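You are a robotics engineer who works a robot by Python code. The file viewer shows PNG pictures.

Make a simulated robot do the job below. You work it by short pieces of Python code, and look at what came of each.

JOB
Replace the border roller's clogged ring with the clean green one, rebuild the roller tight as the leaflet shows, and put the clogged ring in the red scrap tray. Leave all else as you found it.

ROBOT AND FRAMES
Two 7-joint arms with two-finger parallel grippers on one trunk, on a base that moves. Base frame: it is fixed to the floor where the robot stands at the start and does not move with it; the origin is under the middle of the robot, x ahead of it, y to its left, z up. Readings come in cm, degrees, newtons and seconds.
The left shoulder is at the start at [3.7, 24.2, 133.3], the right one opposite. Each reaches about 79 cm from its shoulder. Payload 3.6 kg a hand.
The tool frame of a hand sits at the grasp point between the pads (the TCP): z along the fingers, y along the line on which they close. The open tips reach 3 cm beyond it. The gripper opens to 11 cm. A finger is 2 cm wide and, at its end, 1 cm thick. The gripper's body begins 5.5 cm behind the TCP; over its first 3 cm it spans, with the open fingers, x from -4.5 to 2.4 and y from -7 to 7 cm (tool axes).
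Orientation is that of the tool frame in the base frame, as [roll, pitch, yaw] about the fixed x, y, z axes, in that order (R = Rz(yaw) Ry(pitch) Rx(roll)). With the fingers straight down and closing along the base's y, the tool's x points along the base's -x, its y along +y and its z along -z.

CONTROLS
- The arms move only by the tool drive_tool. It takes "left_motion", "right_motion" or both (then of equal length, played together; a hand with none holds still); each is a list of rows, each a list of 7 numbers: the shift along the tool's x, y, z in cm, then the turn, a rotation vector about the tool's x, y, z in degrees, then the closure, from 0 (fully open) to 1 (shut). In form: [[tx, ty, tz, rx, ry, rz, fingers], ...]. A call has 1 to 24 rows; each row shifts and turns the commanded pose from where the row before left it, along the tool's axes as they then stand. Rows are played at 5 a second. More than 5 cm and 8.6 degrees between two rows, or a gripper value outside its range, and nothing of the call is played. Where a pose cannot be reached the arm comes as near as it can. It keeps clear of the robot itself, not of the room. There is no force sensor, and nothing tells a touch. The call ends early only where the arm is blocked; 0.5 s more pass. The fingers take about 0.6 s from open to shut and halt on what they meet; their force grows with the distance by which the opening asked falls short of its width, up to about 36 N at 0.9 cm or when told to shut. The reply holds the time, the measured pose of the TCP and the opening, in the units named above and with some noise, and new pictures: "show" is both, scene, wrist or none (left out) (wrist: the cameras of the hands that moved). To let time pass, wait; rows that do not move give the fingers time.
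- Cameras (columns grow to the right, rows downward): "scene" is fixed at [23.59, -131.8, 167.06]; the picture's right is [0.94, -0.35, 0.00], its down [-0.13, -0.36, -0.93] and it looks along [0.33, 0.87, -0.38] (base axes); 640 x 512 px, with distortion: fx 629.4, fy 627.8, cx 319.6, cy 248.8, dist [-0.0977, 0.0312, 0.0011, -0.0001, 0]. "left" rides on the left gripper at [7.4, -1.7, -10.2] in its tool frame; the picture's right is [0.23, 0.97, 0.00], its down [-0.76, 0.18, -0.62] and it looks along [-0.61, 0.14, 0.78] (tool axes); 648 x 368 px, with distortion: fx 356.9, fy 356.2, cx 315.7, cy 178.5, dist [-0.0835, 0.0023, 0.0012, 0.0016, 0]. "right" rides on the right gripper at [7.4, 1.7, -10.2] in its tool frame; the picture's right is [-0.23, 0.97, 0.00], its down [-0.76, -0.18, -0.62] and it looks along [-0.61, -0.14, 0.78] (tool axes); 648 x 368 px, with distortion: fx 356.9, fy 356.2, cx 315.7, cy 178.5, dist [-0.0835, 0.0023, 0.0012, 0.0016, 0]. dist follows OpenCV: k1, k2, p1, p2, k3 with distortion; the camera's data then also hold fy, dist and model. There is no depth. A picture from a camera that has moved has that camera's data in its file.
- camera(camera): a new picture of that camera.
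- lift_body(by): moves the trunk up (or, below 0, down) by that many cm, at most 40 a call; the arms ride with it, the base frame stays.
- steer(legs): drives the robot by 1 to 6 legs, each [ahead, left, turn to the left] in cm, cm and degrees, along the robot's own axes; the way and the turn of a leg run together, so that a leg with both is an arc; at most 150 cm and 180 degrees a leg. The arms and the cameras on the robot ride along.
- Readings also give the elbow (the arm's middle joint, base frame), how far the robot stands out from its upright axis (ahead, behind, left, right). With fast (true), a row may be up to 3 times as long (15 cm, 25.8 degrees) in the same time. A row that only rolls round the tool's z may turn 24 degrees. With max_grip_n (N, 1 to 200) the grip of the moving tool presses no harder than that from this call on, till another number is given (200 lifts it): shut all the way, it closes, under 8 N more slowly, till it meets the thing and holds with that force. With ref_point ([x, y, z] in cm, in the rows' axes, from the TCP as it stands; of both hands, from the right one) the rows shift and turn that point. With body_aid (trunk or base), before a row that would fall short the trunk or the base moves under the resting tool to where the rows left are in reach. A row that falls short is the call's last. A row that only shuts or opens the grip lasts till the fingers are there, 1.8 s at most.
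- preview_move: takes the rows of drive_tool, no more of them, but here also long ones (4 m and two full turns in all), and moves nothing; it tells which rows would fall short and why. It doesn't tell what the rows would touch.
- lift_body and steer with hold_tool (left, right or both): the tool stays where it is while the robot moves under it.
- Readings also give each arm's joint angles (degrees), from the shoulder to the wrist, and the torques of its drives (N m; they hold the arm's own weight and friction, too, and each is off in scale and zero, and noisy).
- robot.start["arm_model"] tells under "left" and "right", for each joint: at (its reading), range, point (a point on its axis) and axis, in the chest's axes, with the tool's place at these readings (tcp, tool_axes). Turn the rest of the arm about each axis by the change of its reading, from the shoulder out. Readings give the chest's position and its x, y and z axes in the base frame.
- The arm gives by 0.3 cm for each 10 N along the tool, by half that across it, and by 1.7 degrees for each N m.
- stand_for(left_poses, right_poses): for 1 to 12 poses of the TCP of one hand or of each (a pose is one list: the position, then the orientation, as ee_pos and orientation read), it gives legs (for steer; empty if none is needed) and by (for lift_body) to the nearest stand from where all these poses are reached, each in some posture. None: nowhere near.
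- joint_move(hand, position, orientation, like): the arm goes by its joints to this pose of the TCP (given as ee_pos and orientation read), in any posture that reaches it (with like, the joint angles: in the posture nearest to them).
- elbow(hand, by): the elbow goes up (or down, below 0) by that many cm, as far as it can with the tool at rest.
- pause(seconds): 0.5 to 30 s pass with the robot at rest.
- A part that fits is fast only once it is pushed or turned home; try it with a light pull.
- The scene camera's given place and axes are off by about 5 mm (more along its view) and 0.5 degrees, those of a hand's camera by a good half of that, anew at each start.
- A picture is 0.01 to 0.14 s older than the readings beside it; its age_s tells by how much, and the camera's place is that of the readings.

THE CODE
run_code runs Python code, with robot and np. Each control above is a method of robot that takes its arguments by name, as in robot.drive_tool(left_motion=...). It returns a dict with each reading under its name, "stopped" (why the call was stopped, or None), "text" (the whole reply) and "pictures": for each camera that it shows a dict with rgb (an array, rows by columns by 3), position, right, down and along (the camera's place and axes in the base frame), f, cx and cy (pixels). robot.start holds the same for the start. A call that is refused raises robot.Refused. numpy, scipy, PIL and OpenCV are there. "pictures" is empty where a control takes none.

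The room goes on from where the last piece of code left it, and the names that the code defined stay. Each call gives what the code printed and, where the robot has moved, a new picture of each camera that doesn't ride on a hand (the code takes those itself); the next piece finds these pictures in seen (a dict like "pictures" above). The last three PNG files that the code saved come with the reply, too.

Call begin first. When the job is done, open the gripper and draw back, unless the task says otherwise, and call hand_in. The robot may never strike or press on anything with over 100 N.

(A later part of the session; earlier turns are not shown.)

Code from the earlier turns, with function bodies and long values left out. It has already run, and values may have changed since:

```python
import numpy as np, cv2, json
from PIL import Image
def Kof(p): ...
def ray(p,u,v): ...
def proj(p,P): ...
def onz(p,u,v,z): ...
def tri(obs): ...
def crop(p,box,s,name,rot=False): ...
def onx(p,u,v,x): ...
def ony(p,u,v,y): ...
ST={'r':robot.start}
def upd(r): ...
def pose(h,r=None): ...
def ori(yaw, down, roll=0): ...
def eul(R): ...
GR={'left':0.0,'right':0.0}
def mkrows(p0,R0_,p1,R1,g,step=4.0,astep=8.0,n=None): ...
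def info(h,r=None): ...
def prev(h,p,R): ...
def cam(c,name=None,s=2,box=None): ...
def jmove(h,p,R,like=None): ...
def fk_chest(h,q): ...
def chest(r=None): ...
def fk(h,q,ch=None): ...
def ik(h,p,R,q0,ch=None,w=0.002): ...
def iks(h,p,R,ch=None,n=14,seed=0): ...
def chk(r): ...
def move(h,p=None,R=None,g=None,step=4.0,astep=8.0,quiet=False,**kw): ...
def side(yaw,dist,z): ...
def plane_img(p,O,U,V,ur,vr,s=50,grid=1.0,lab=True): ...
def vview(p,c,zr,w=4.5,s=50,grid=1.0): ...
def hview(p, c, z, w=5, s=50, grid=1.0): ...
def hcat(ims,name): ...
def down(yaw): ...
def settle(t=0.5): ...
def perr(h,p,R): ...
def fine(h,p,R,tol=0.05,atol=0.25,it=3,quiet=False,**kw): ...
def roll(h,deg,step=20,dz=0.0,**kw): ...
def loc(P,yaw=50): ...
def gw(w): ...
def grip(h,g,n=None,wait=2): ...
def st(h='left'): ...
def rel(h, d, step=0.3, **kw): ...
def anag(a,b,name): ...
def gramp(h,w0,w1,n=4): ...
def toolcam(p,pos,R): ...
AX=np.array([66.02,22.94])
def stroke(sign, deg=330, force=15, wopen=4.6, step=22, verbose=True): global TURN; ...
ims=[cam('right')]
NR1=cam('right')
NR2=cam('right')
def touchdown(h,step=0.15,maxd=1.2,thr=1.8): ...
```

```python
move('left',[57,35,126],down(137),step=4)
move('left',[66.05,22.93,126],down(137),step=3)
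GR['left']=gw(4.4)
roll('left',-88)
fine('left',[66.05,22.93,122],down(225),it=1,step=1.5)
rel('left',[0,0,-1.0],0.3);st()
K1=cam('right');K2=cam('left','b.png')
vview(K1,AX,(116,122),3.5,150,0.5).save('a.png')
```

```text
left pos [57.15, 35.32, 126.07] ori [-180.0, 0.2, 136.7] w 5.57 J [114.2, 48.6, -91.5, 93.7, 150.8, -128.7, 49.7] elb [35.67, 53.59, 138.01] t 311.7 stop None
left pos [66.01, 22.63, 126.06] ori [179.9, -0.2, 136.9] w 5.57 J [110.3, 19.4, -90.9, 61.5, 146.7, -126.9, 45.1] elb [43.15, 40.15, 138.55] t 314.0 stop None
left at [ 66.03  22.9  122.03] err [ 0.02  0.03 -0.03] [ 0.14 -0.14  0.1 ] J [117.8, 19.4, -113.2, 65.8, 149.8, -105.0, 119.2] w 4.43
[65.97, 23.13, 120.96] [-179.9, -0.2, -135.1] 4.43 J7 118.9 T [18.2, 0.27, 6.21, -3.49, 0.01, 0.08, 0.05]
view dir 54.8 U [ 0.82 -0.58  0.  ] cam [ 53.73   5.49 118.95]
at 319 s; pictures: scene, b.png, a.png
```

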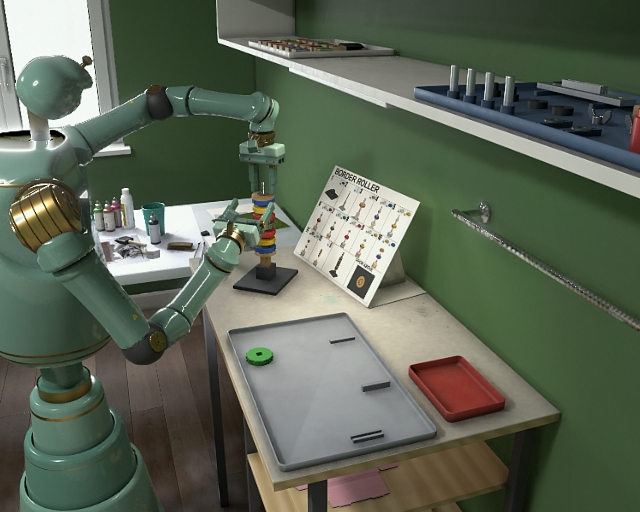

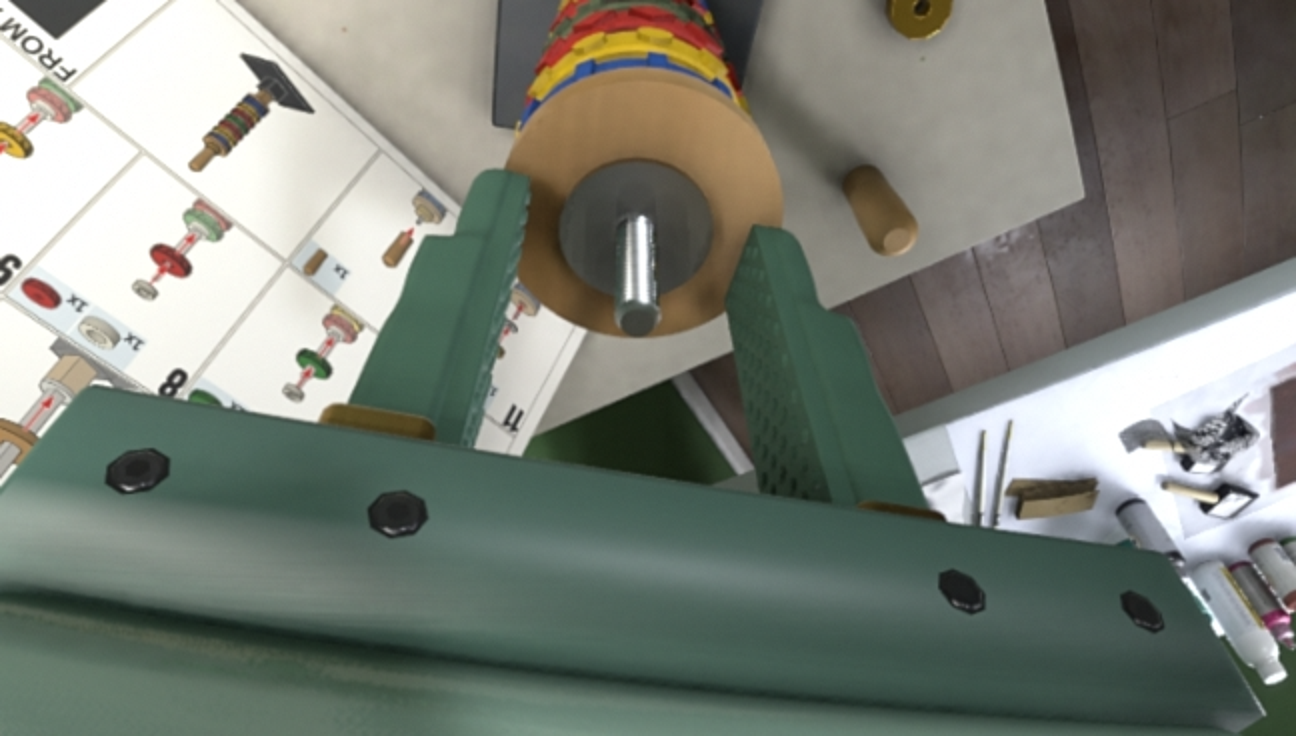

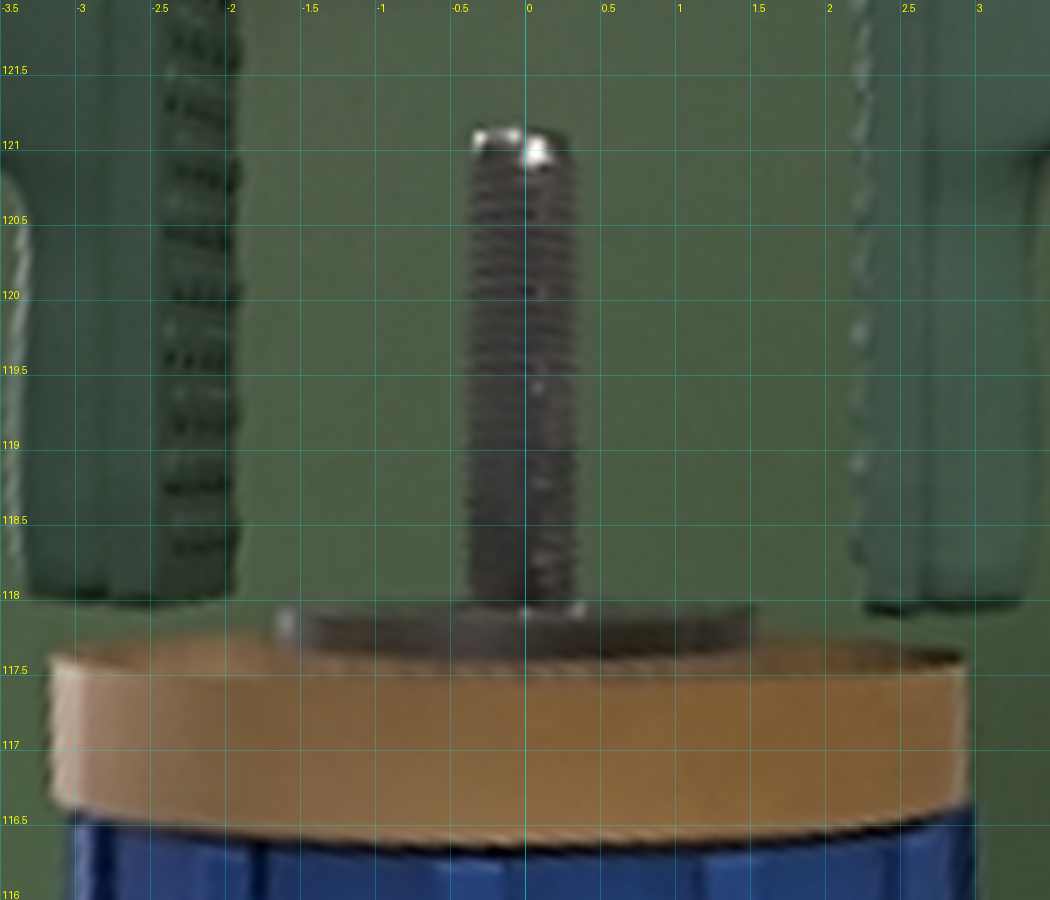

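```python
rel('left',[-0.05,0.03,-0.3],0.15);st()
ims=[cam('right')]
grip('left',gw(3.7));grip('left',1.0,n=12)
ims.append(cam('right'))
rel('left',[0,0,0.8],0.15);st()
ims.append(cam('right'))
vs=[vview(c,AX,(117,119.5),3.5,150,0.5) for c in ims]
o=Image.new('RGB',(vs[0].width,vs[0].height*3));[o.paste(v,(0,i*v.height)) for i,v in enumerate(vs)];o.save('a.png')
WL=cam('left','b.png')
```

```text
[66.03, 23.07, 120.87] [179.9, -0.1, -135.2] 4.43 J7 118.9 T [18.1, -0.5, 6.17, -3.99, 0.07, 0.06, 0.04]
left pos [65.91, 23.0, 120.73] ori [179.9, -0.1, -135.2] w 3.7 J [116.7, 20.0, -113.2, 67.0, 148.2, -103.5, 118.9] elb [42.49, 39.92, 140.85] t 320.6 stop None
left pos [65.91, 22.99, 120.7] ori [179.8, -0.2, -135.2] w 3.02 J [116.7, 20.0, -113.2, 66.9, 148.3, -103.6, 118.9] elb [42.49, 39.92, 140.85] t 321.8 stop None
[66.04, 23.11, 121.44] [179.8, -0.2, -135.2] 3.02 J7 118.9 T [18.73, -0.45, 6.23, -3.86, 0.1, 0.02, 0.03]
view dir 54.9 U [ 0.82 -0.58  0.  ] cam [ 53.73   5.48 118.95]
view dir 54.9 U [ 0.82 -0.58  0.  ] cam [ 53.74   5.48 118.95]
view dir 54.9 U [ 0.82 -0.58  0.  ] cam [ 53.73   5.48 118.95]
at 323 s; pictures: scene, a.png, b.png
```

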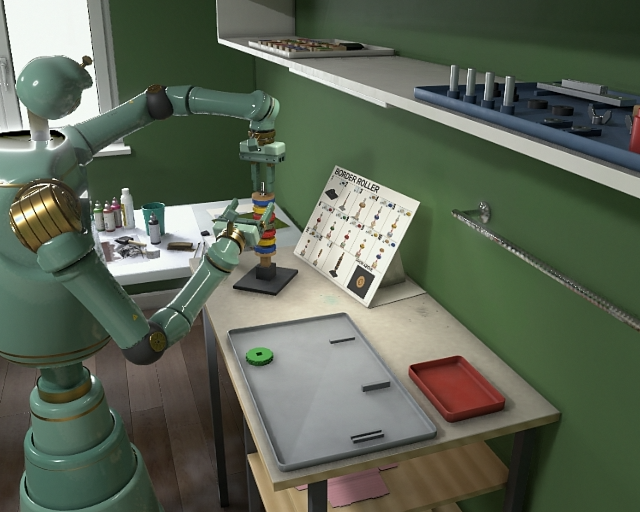

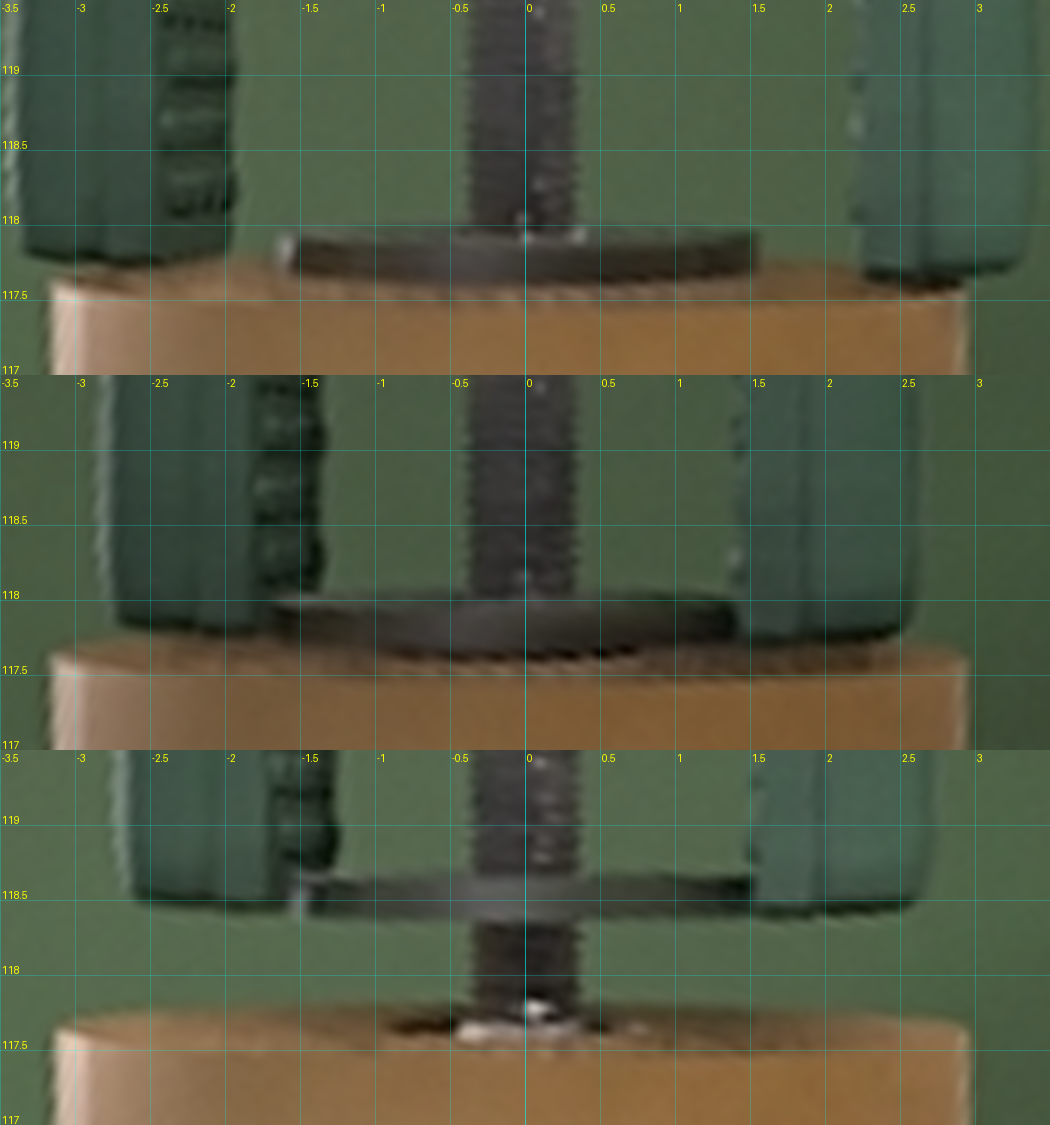

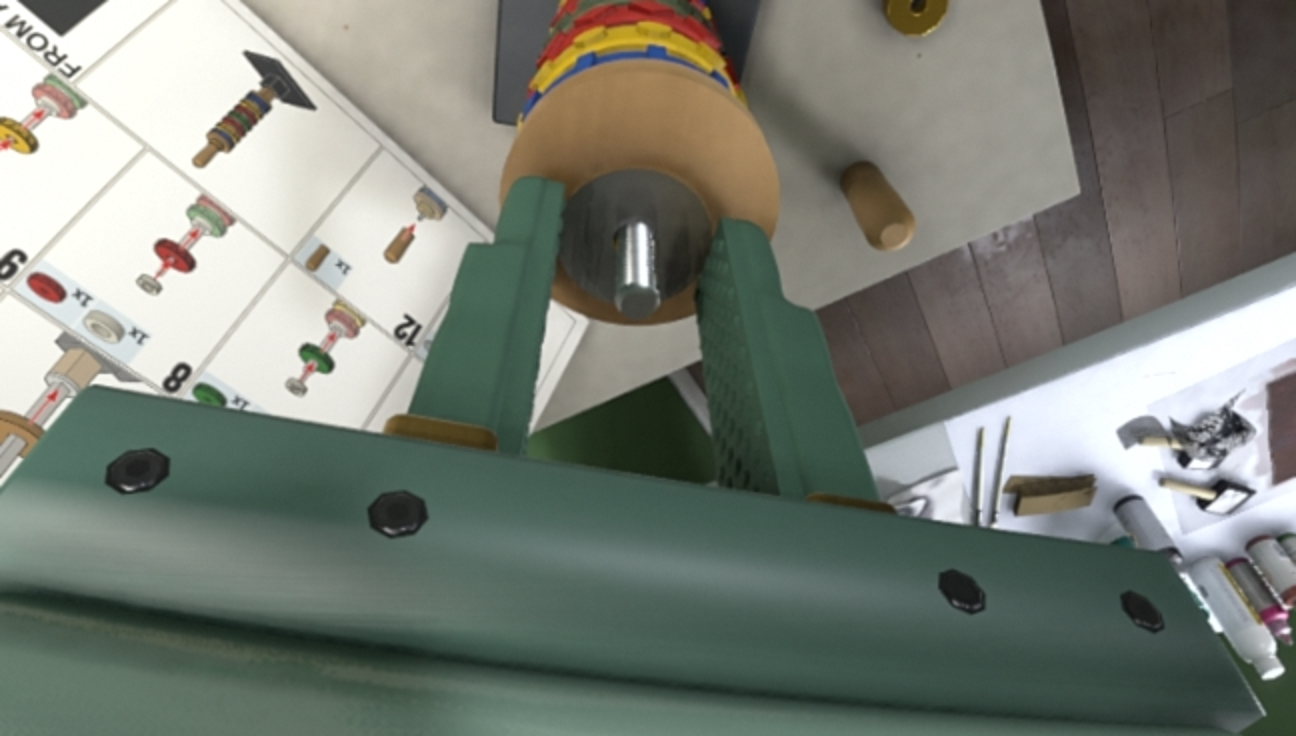

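```python
rel('left',[0,0,2.0],0.2);st()
rel('left',[0,0,1.3],0.2);st()
K3=cam('right');vview(K3,AX,(116,123),3.5,100,0.5).save('a.png');WL2=cam('left')
rel('left',[0,0,1.5],0.5)
move('left',[57,37,126],down(180),step=2.5,astep=6)
move('left',[53,38.3,103],down(180),step=2.5)
WL3=cam('left','b.png')
```

```text
[66.02, 23.14, 123.55] [179.8, -0.2, -135.2] 3.02 J7 119.4 T [18.82, 0.36, 5.97, -3.59, 0.08, -0.01, 0.09]
[66.01, 23.06, 125.11] [179.8, -0.3, -135.1] 3.01 J7 119.7 T [18.26, -0.49, 5.84, -3.99, 0.11, 0.01, 0.03]
view dir 54.9 U [ 0.82 -0.58  0.  ] cam [ 53.73   5.48 118.95]
left pos [56.97, 36.85, 126.11] ori [180.0, -0.2, 179.7] w 3.01 J [122.7, 49.8, -103.5, 93.5, 150.5, -121.1, 84.2] elb [34.56, 54.17, 140.19] t 330.3 stop None
left pos [53.1, 38.46, 102.73] ori [180.0, 0.2, -179.6] w 2.89 J [92.9, 59.6, -104.2, 108.2, 111.5, -90.5, 76.6] elb [33.11, 57.71, 129.18] t 332.8 stop None
at 333 s; pictures: scene, a.png, b.png
```

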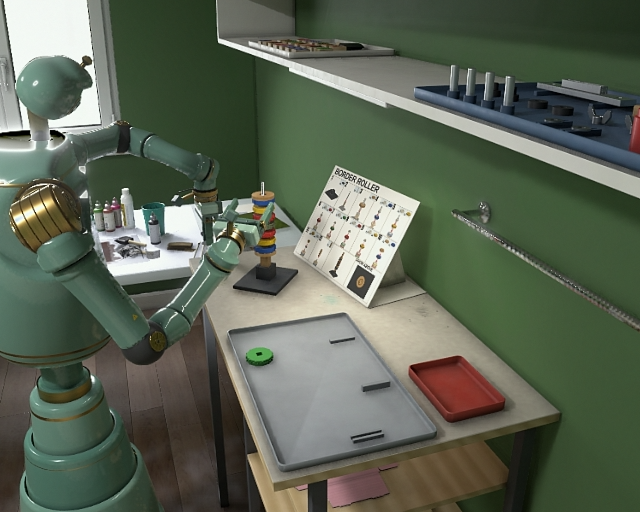

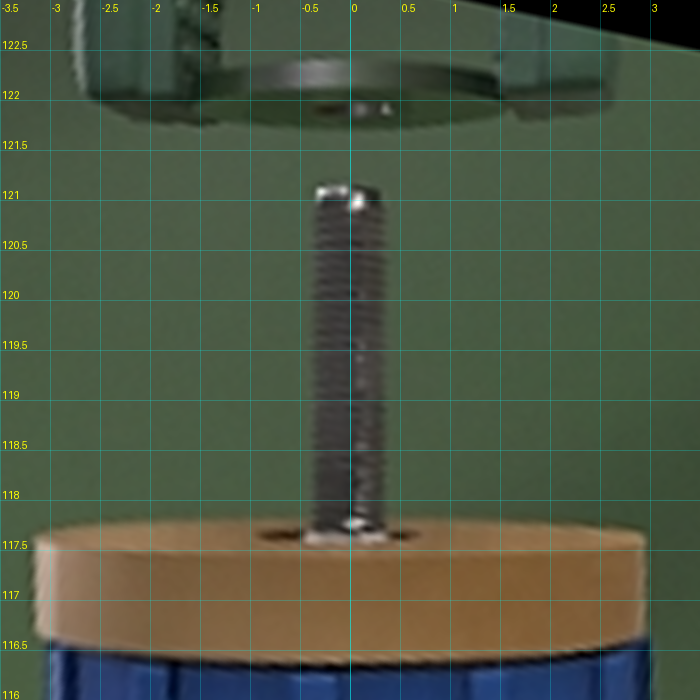

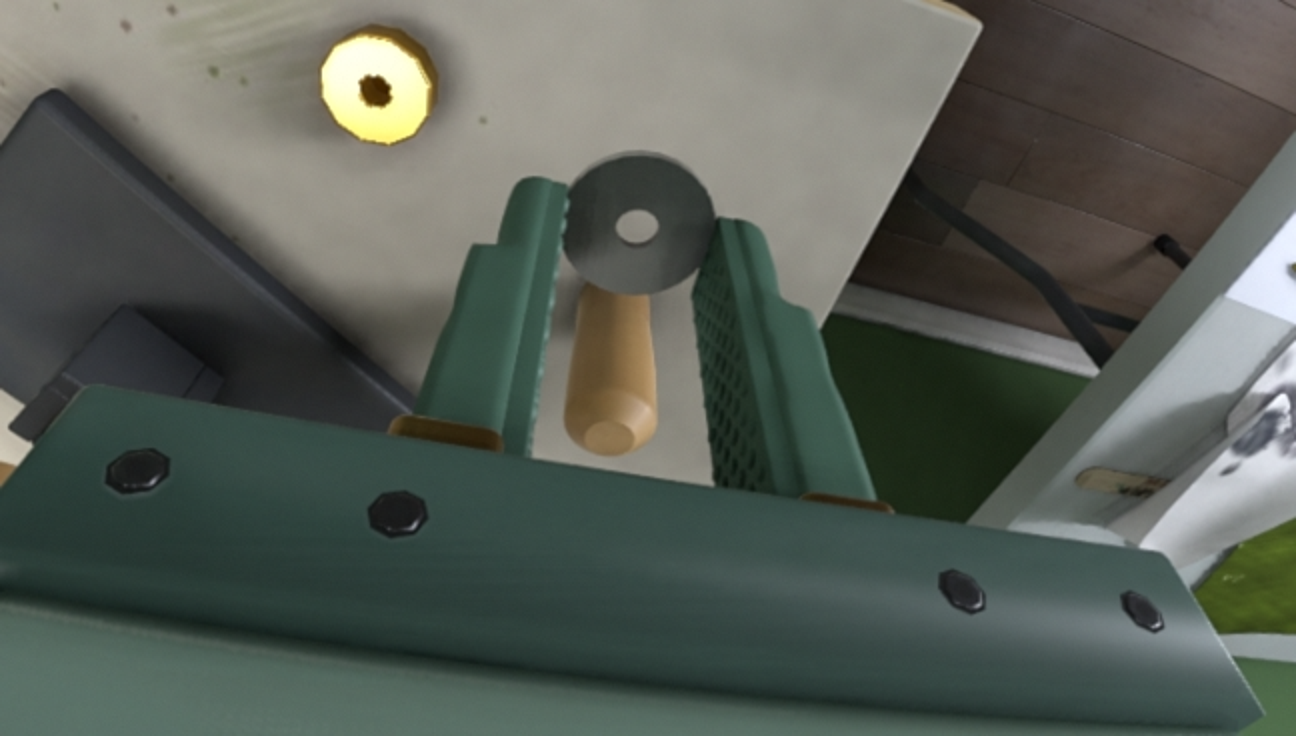

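```python
move('left',[53.1,38.3,95.35],down(180),step=2.5);st()
WL4=cam('left','a.png')
rel('left',[0,0,-0.2],0.2);st()
WL5=cam('left','b.png')
```

```text
left pos [53.02, 38.17, 95.59] ori [179.9, -0.1, 179.9] w 2.89 J [83.3, 56.3, -104.9, 102.9, 101.7, -81.3, 72.8] elb [33.64, 56.64, 125.79] t 333.8 stop None
[53.02, 38.17, 95.59] [179.9, -0.1, 179.9] 2.89 J7 72.8 T [13.66, 1.6, 7.06, -0.35, 0.0, 0.1, 0.09]
[53.18, 38.26, 95.37] [-180.0, 0.0, 179.8] 2.89 J7 72.4 T [13.2, 1.65, 7.06, -0.43, 0.11, 0.06, 0.03]
at 334 s; pictures: scene, a.png, b.png
```

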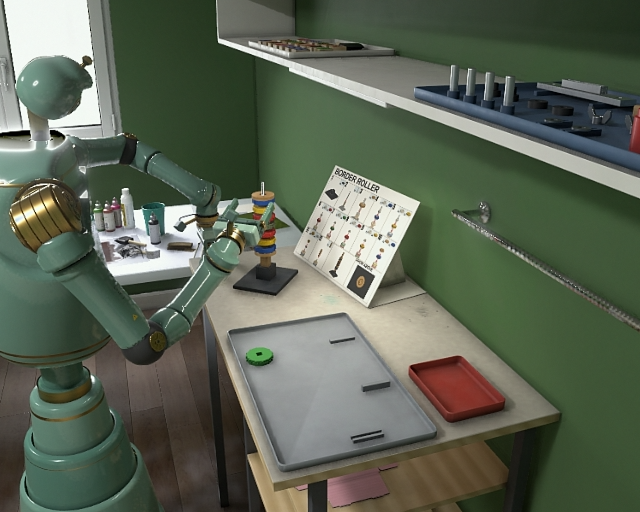

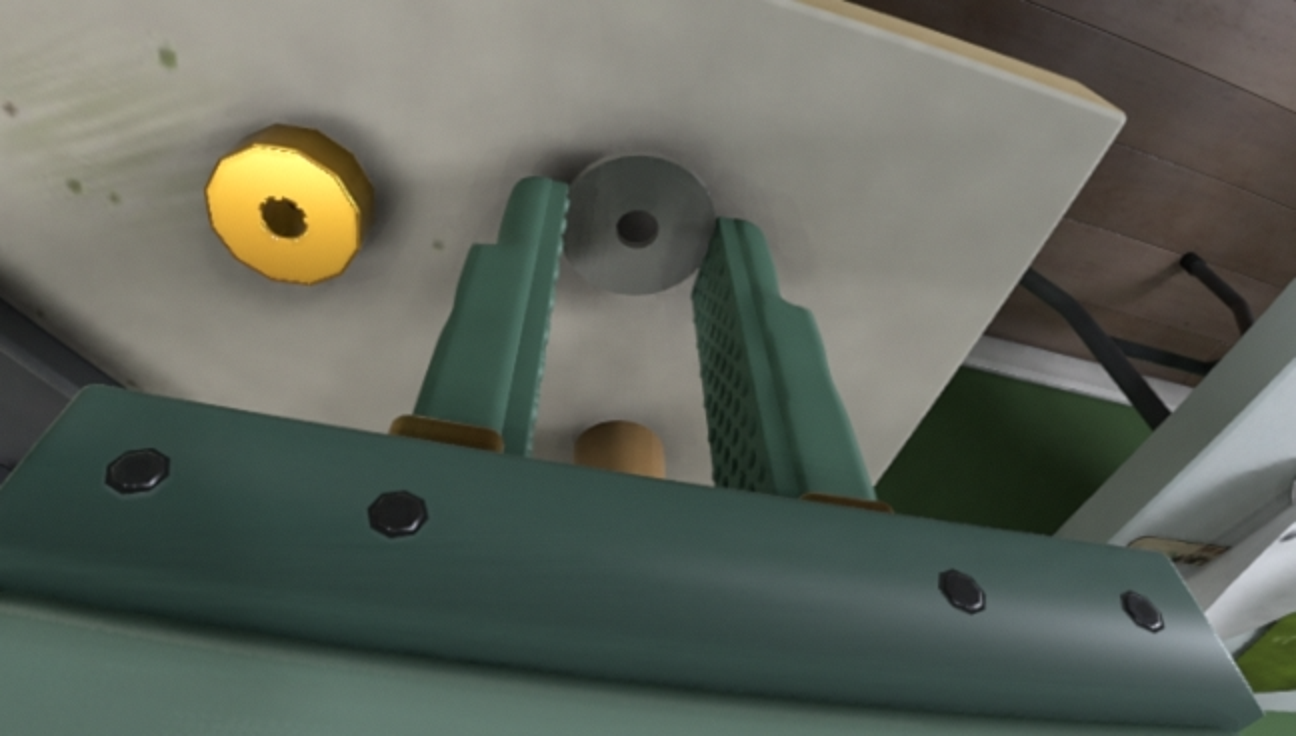

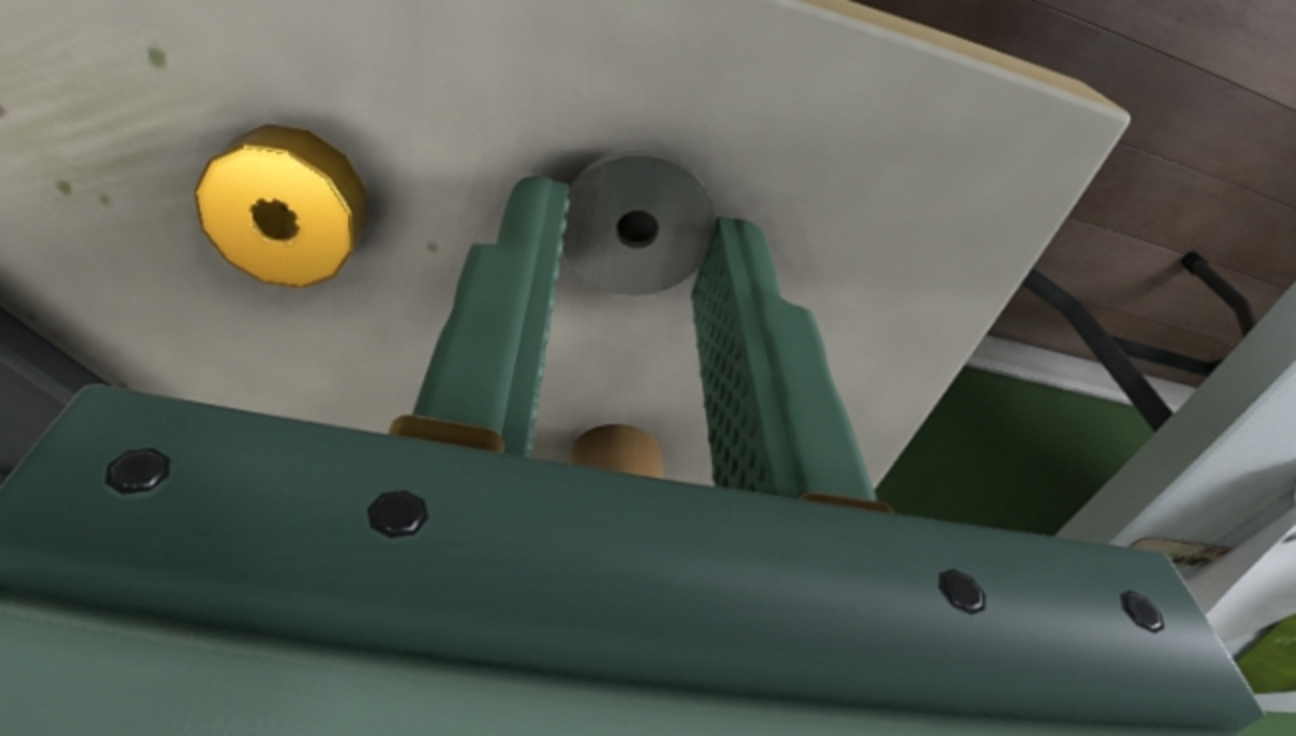

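```python
for i in range(3):
    rel('left',[0,0,-0.15],0.15);st()
    if ST['r']['left_joint torques'][0]<12: break
WL6=cam('left')
WPOSE=pose('left')
rel('left',[0,0,0.1])
gramp('left',3.0,3.8,4);gramp('left',4.2,5,2)
WL7=cam('left','a.png')
rel('left',[0,0,9],2);st()
WL8=cam('left','b.png')
```

```text
[53.05, 38.35, 95.19] [-180.0, 0.0, 179.9] 2.89 J7 72.3 T [13.66, 1.59, 7.2, -0.52, 0.16, 0.01, 0.01]
[53.19, 38.25, 94.99] [-180.0, 0.0, 179.9] 2.89 J7 72.3 T [13.84, 0.77, 6.96, -0.14, 0.16, -0.06, 0.09]
[53.23, 38.24, 94.96] [179.8, 0.1, 179.9] 2.89 J7 72.2 T [11.73, 1.88, 5.78, -0.46, 0.04, 0.01, 0.1]
[53.14, 38.24, 94.95] [179.9, 0.0, 179.8] 3.82 J7 72.2 T [12.6, 0.94, 6.91, -0.97, -0.08, 0.12, 0.02]
[53.19, 38.27, 94.95] [180.0, -0.1, 179.9] 5.02 J7 72.0 T [13.0, 1.42, 6.72, -0.58, -0.01, 0.07, 0.05]
[53.21, 38.28, 104.06] [180.0, 0.0, 179.9] 5.02 J7 77.0 T [12.63, -0.41, 7.12, -1.22, 0.16, -0.04, 0.05]
at 340 s; pictures: scene, a.png, b.png
```

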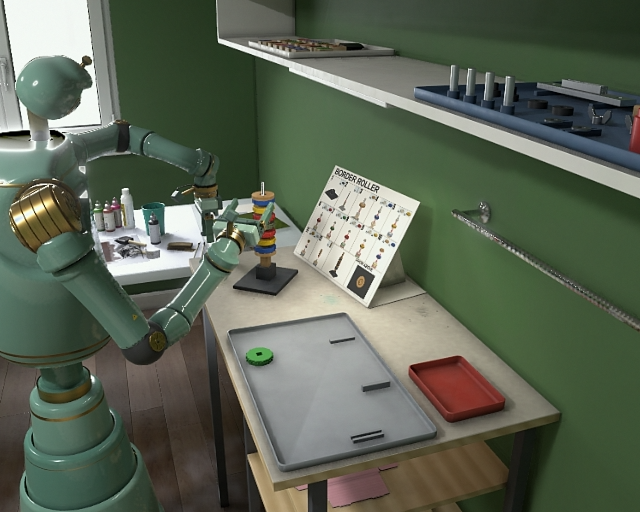

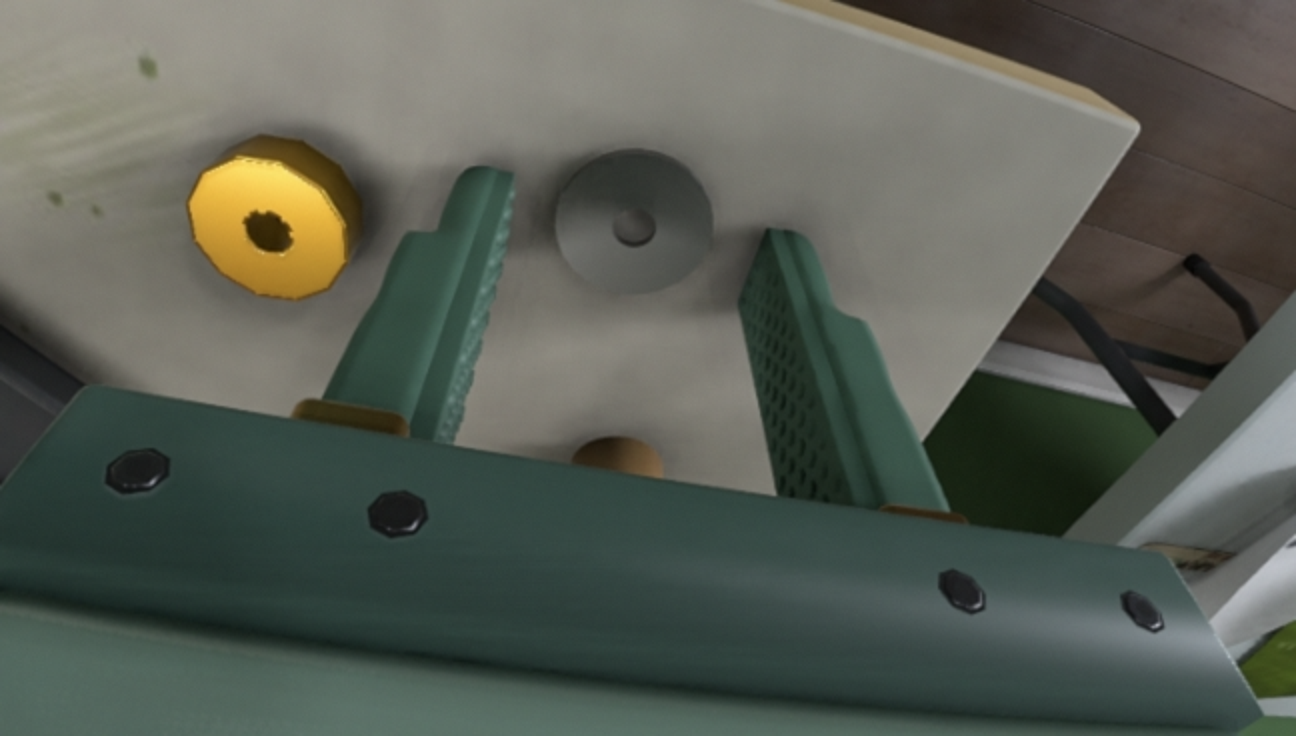

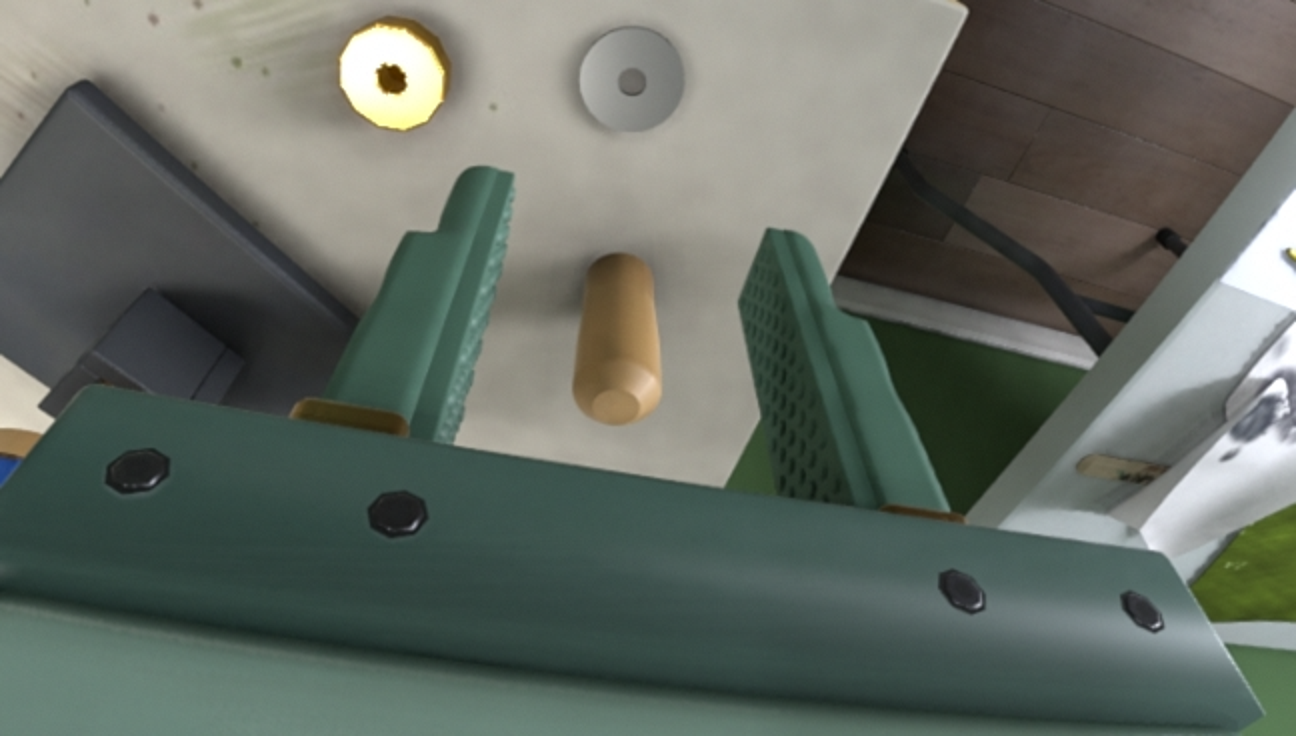

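```python
GR['left']=gw(9)
move('left',[56,36,126],down(180),step=4)
move('left',[67.5,23.5,125],down(180),step=3)
settle();M1=cam('left','b.png')
roll('left',90);rel('left',[-1.5,-2,0],1);settle();M2=cam('left')
hcat([hview(c,AX,117.62,2,160,0.5) for c in (M1,M2)],'a.png')
```

```text
left pos [55.99, 35.89, 126.03] ori [-179.9, -0.1, 179.9] w 9.02 J [121.8, 50.2, -101.8, 96.4, 150.7, -121.4, 87.3] elb [34.03, 54.56, 140.11] t 341.7 stop None
left pos [67.39, 23.6, 124.84] ori [179.6, 0.1, -179.7] w 9.02 J [112.7, 18.3, -99.6, 57.5, 147.5, -119.7, 79.9] elb [43.57, 39.27, 139.95] t 343.3 stop None
at 347 s; pictures: scene, b.png, a.png
```

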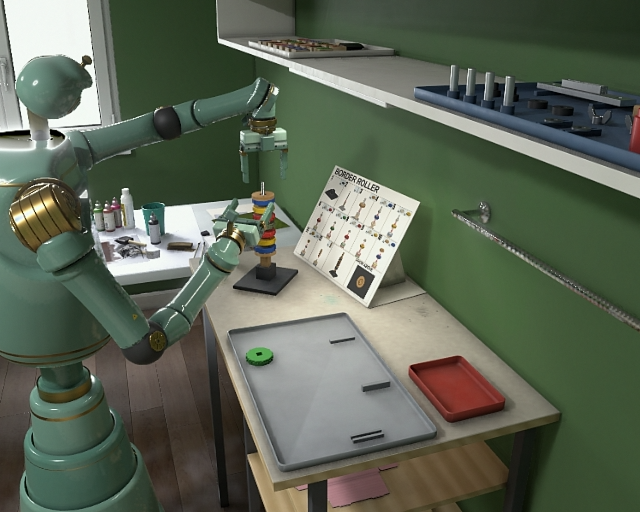

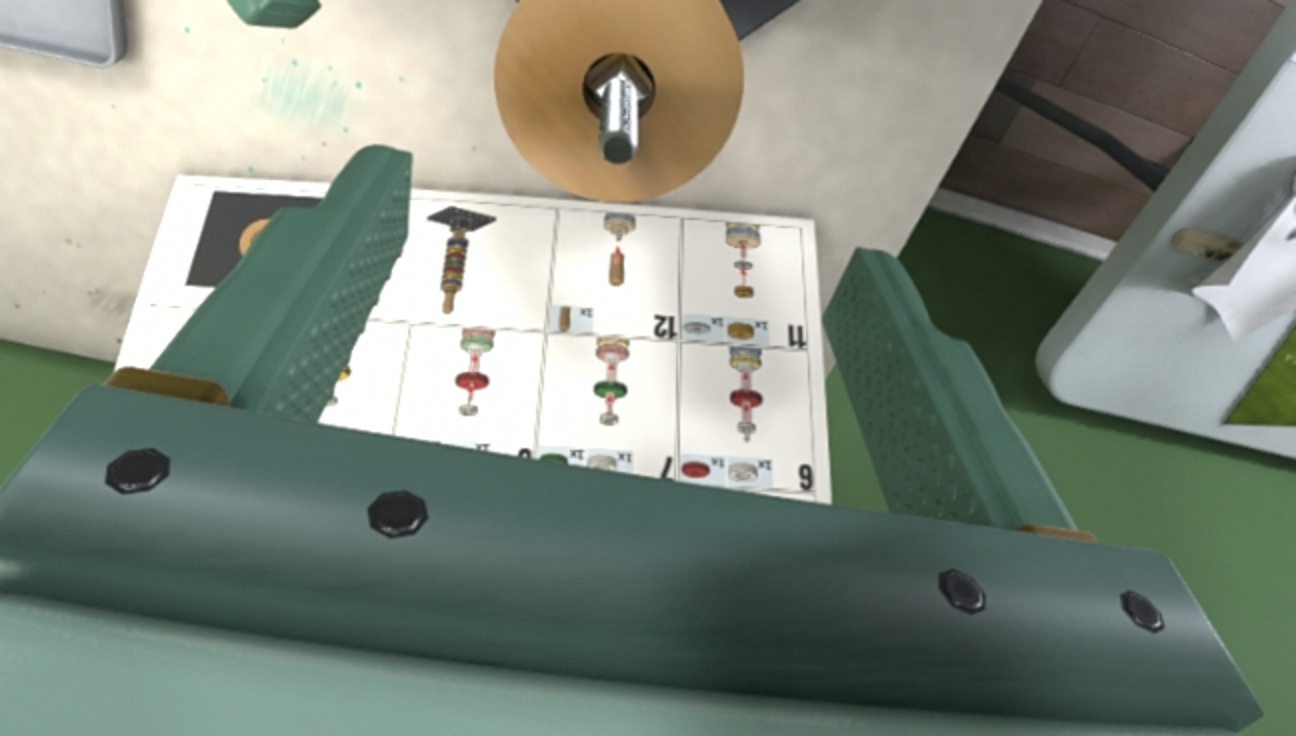

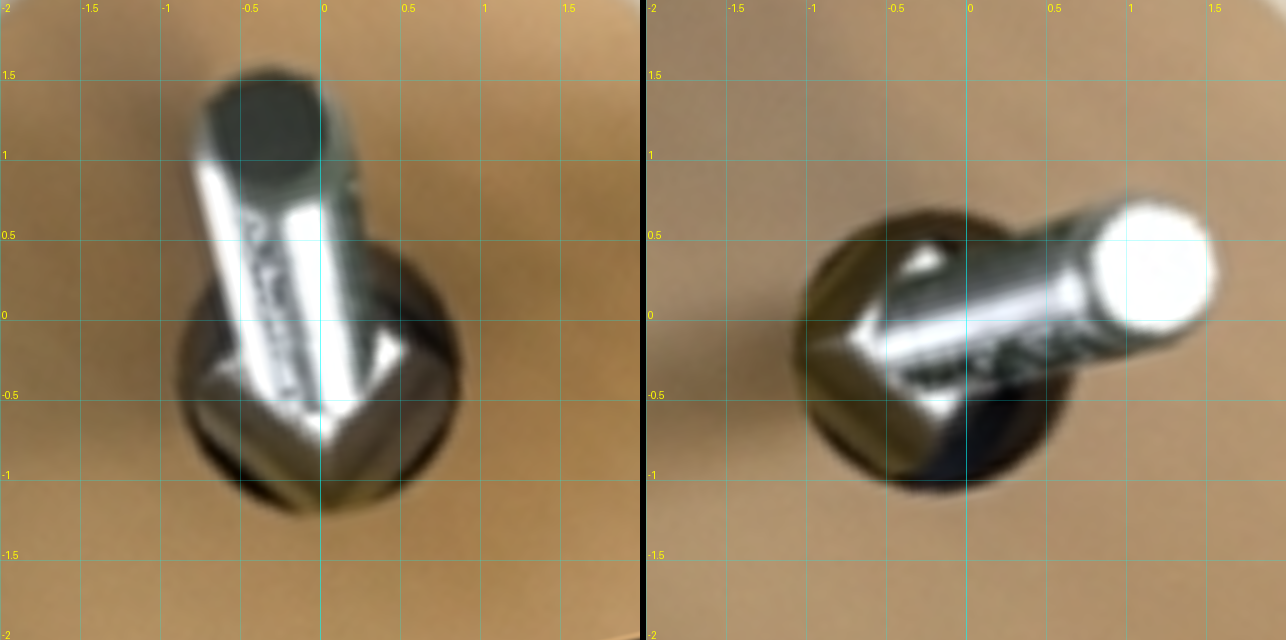

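```python
move('left',[56,40,128],down(90),step=4)
for yaw in (-10,-25,-40):
    print('yaw',yaw);q=np.array([50,53,-64,107,-44,-11,-68.])
    for P in ([*side(yaw,10,111.4)],[*side(yaw,1,111.4)],[*side(yaw,1,124.5)],[60,42,124.5],[62,40,116]):
        q,e=ik('left',np.array(P),ori(yaw,0),q);print(np.round(P,1),np.round(q),round(e,2),fk('left',q)[2][3])
```

```text
left pos [55.87, 40.0, 127.95] ori [179.8, -0.1, 90.2] w 9.02 J [113.1, 54.4, -85.7, 93.5, 156.9, -140.3, 6.2] elb [33.77, 55.73, 137.11] t 348.5 stop None
yaw -10
[ 56.2  24.7 111.4] [ 26.  48. -58. 132. -22. -68. -80.] 0.0 [ 24.6   53.86 109.9 ]
[ 65.   23.1 111.4] [ 41.  41. -62. 114. -19. -61. -79.] 0.0 [ 30.72  50.79 110.87]
[ 65.   23.1 124.5] [ 62.  46. -65. 125.  11. -75. -84.] 0.0 [ 35.32  52.55 118.71]
[ 60.   42.  124.5] [ 36.  85. -42. 131.  -7. -40. -71.] 0.0 [ 18.68  63.12 127.51]
[ 62  40 116] [ 31.  73. -48. 123. -24. -41. -66.] 0.0 [ 21.29  61.41 121.13]
yaw -25
[ 57.   27.2 111.4] [ 28.  62. -56. 128. -34. -40. -72.] 0.0 [ 23.01  58.48 115.39]
[ 65.1  23.4 111.4] [ 44.  49. -64. 112. -27. -37. -77.] 0.0 [ 29.99  54.   113.88]
[ 65.1  23.4 124.5] [ 68.  55. -70. 123.   6. -46. -87.] 0.0 [ 33.    56.1  122.09]
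[ 60.   42.  124.5] [ 26.  89. -33. 123. -48. -14. -41.] 0.0 [ 17.51  63.35 129.19]
[ 62  40 116] [ 18.  73. -31. 115. -56. -12. -49.] 0.0 [ 19.55  61.52 120.37]
yaw -40
[ 58.4  29.4 111.4] [ 35.  68. -58. 118. -85. -16. -25.] 0.0 [ 22.96  60.19 118.95]
[ 65.3  23.6 111.4] [ 43.  51. -58. 106. -53.  -8. -64.] 0.0 [ 29.16  54.91 114.37]
[ 65.3  23.6 124.5] [ 76.  60. -79. 116.  -6. -17. -85.] 0.0 [ 31.82  57.73 125.03]
[ 60.   42.  124.5] [  6.  69.   3. 112. -56.  27. -64.] 0.0 [ 17.91  61.31 119.09]
[ 62  40 116] [ 10.  56.  -6. 105. -61.  30. -75.] 0.0 [ 19.23  57.83 112.76]
at 348 s; pictures: scene
```

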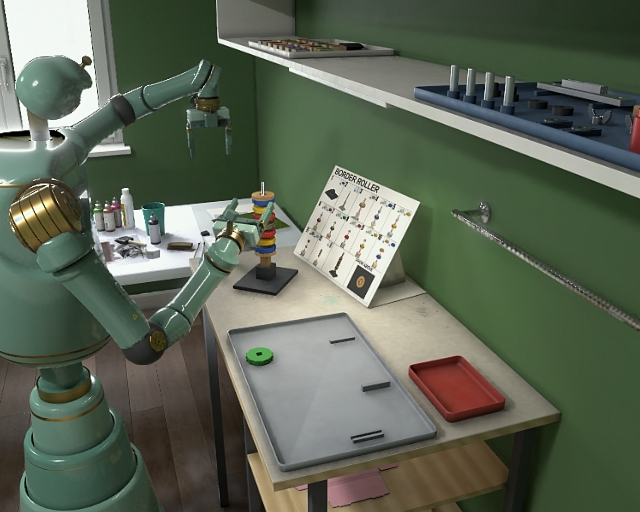

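```python
move('left',[52,48,132],down(40),step=4)
q,e=ik('left',np.array([57,46,130.]),ori(-10,0),[40,75,-50,130,-10,-40,-75]);print(q,e)
jmove('left',[57,46,130],ori(-10,0),like=[float(a) for a in q])
fine('right',side(58,12,108),ori(58,-14),it=1)
O1=cam('right','b.png')
vview(O1,AX,(104,119),4,70,0.5).save('a.png')
```

```text
left pos [52.03, 48.08, 132.21] ori [179.8, 0.3, 39.8] w 9.02 J [138.2, 62.8, -110.9, 91.7, 164.2, -139.4, -57.9] elb [26.9, 58.85, 140.95] t 351.0 stop None
[ 46.01 101.01 -47.55 132.71  -7.9  -30.49 -61.76] 0.00392791149766513
code55:4: UserWarning: Gimbal lock detected. Setting third angle to zero since it is not possible to uniquely determine all angles.
  jmove('left',[57,46,130],ori(-10,0),like=[float(a) for a in q])
left pos [57.01, 45.95, 130.03] ori [131.9, -89.7, 38.1] w 9.02 J [45.6, 101.8, -46.0, 133.4, -5.6, -30.7, -62.6] elb [13.07, 63.19, 134.37] t 354.9 stop None
right at [ 59.41  12.82 107.86] err [ 0.25 -0.06  0.14] [-0.1   0.03  0.2 ] J [28.3, 16.3, -48.6, 90.9, -26.7, 16.1, -130.6] w 9.02
view dir 61.2 U [ 0.88 -0.48  0.  ] cam [ 54.56   2.11 112.6 ]
at 358 s; pictures: scene, b.png, a.png
```

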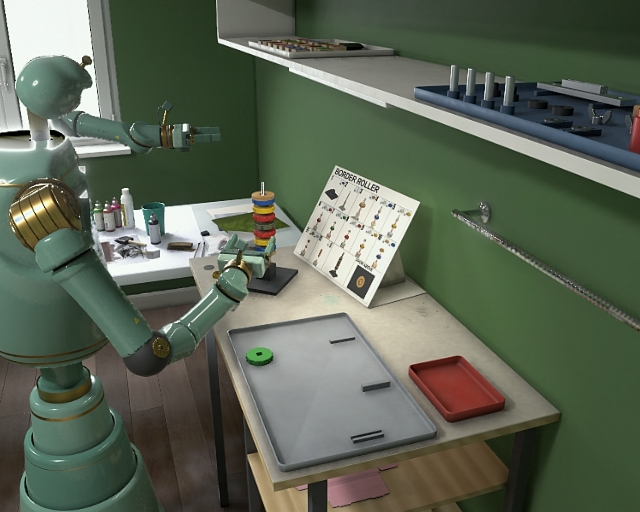

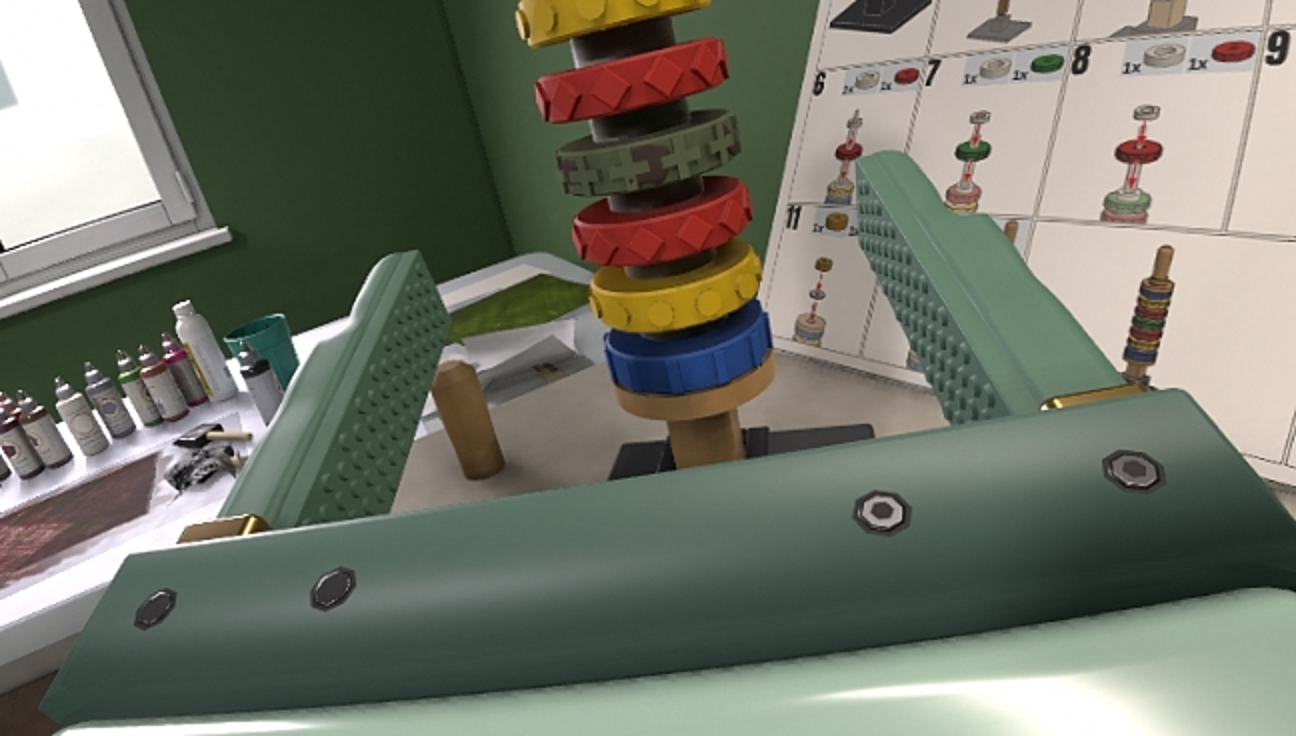

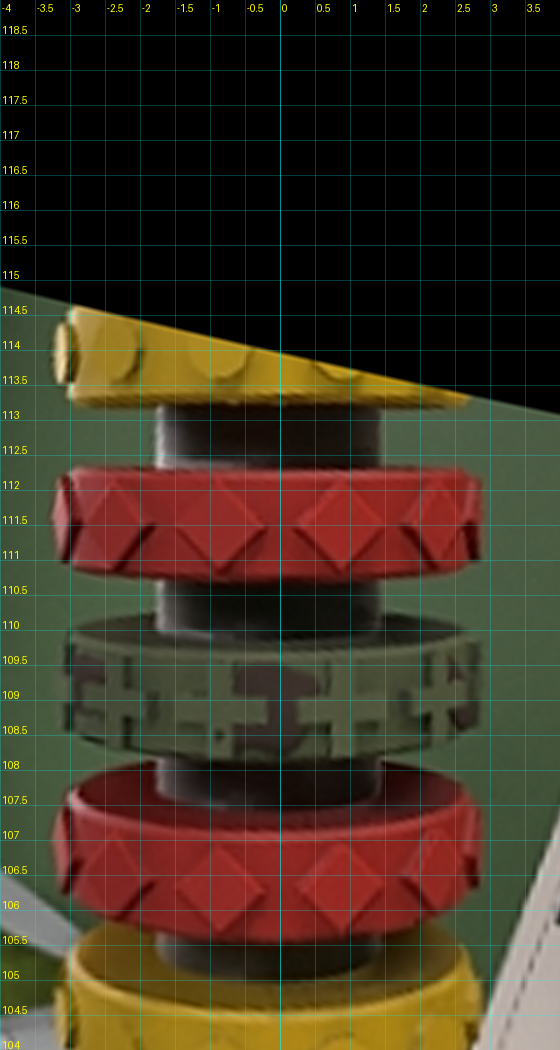

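```python
import warnings;warnings.filterwarnings('ignore')
AX=np.array([65.88,22.98])
move('right',side(68,17,112),ori(68,-16))
RL=ori(-20,0)
GR['left']=gw(9)
move('left',[57,36,120],RL,step=3)
move('left',side(-20,9,111.55),RL,step=3)
fine('left',side(-20,9,111.55),RL,it=2)
O2=cam('left','b.png');O3=cam('right','c.png')
hcat([vview(O2,AX,(106,120),4,60,0.5),vview(O3,AX,(106,120),4,60,0.5)],'a.png')
```

```text
right pos [59.63, 7.07, 112.02] ori [0.0, -74.3, -112.3] w 9.02 J [36.0, 28.8, -51.1, 94.1, -25.3, 28.4, -122.9] elb [30.81, -29.05, 107.16] t 358.4 stop None
left pos [57.2, 36.17, 120.06] ori [-57.6, -89.6, -142.5] w 9.02 J [38.7, 82.8, -55.3, 134.3, -24.9, -38.0, -61.6] elb [19.56, 62.72, 125.71] t 360.3 stop None
left pos [57.21, 25.93, 111.63] ori [153.4, -89.7, 6.6] w 9.02 J [34.1, 58.5, -63.1, 129.6, -26.5, -52.4, -73.0] elb [25.17, 57.67, 114.91] t 361.8 stop None
left at [ 57.4   25.96 111.51] err [0.02 0.1  0.04] [-0.2   0.23 -0.1 ] J [34.1, 58.2, -63.1, 128.8, -27.6, -51.8, -72.8] w 9.02
view dir -24.9 U [-0.42 -0.91  0.  ] cam [ 48.45  31.06 119.02]
view dir 71.4 U [ 0.95 -0.32  0.  ] cam [ 56.6   -4.67 116.41]
at 364 s; pictures: scene, b.png, c.png, a.png
```

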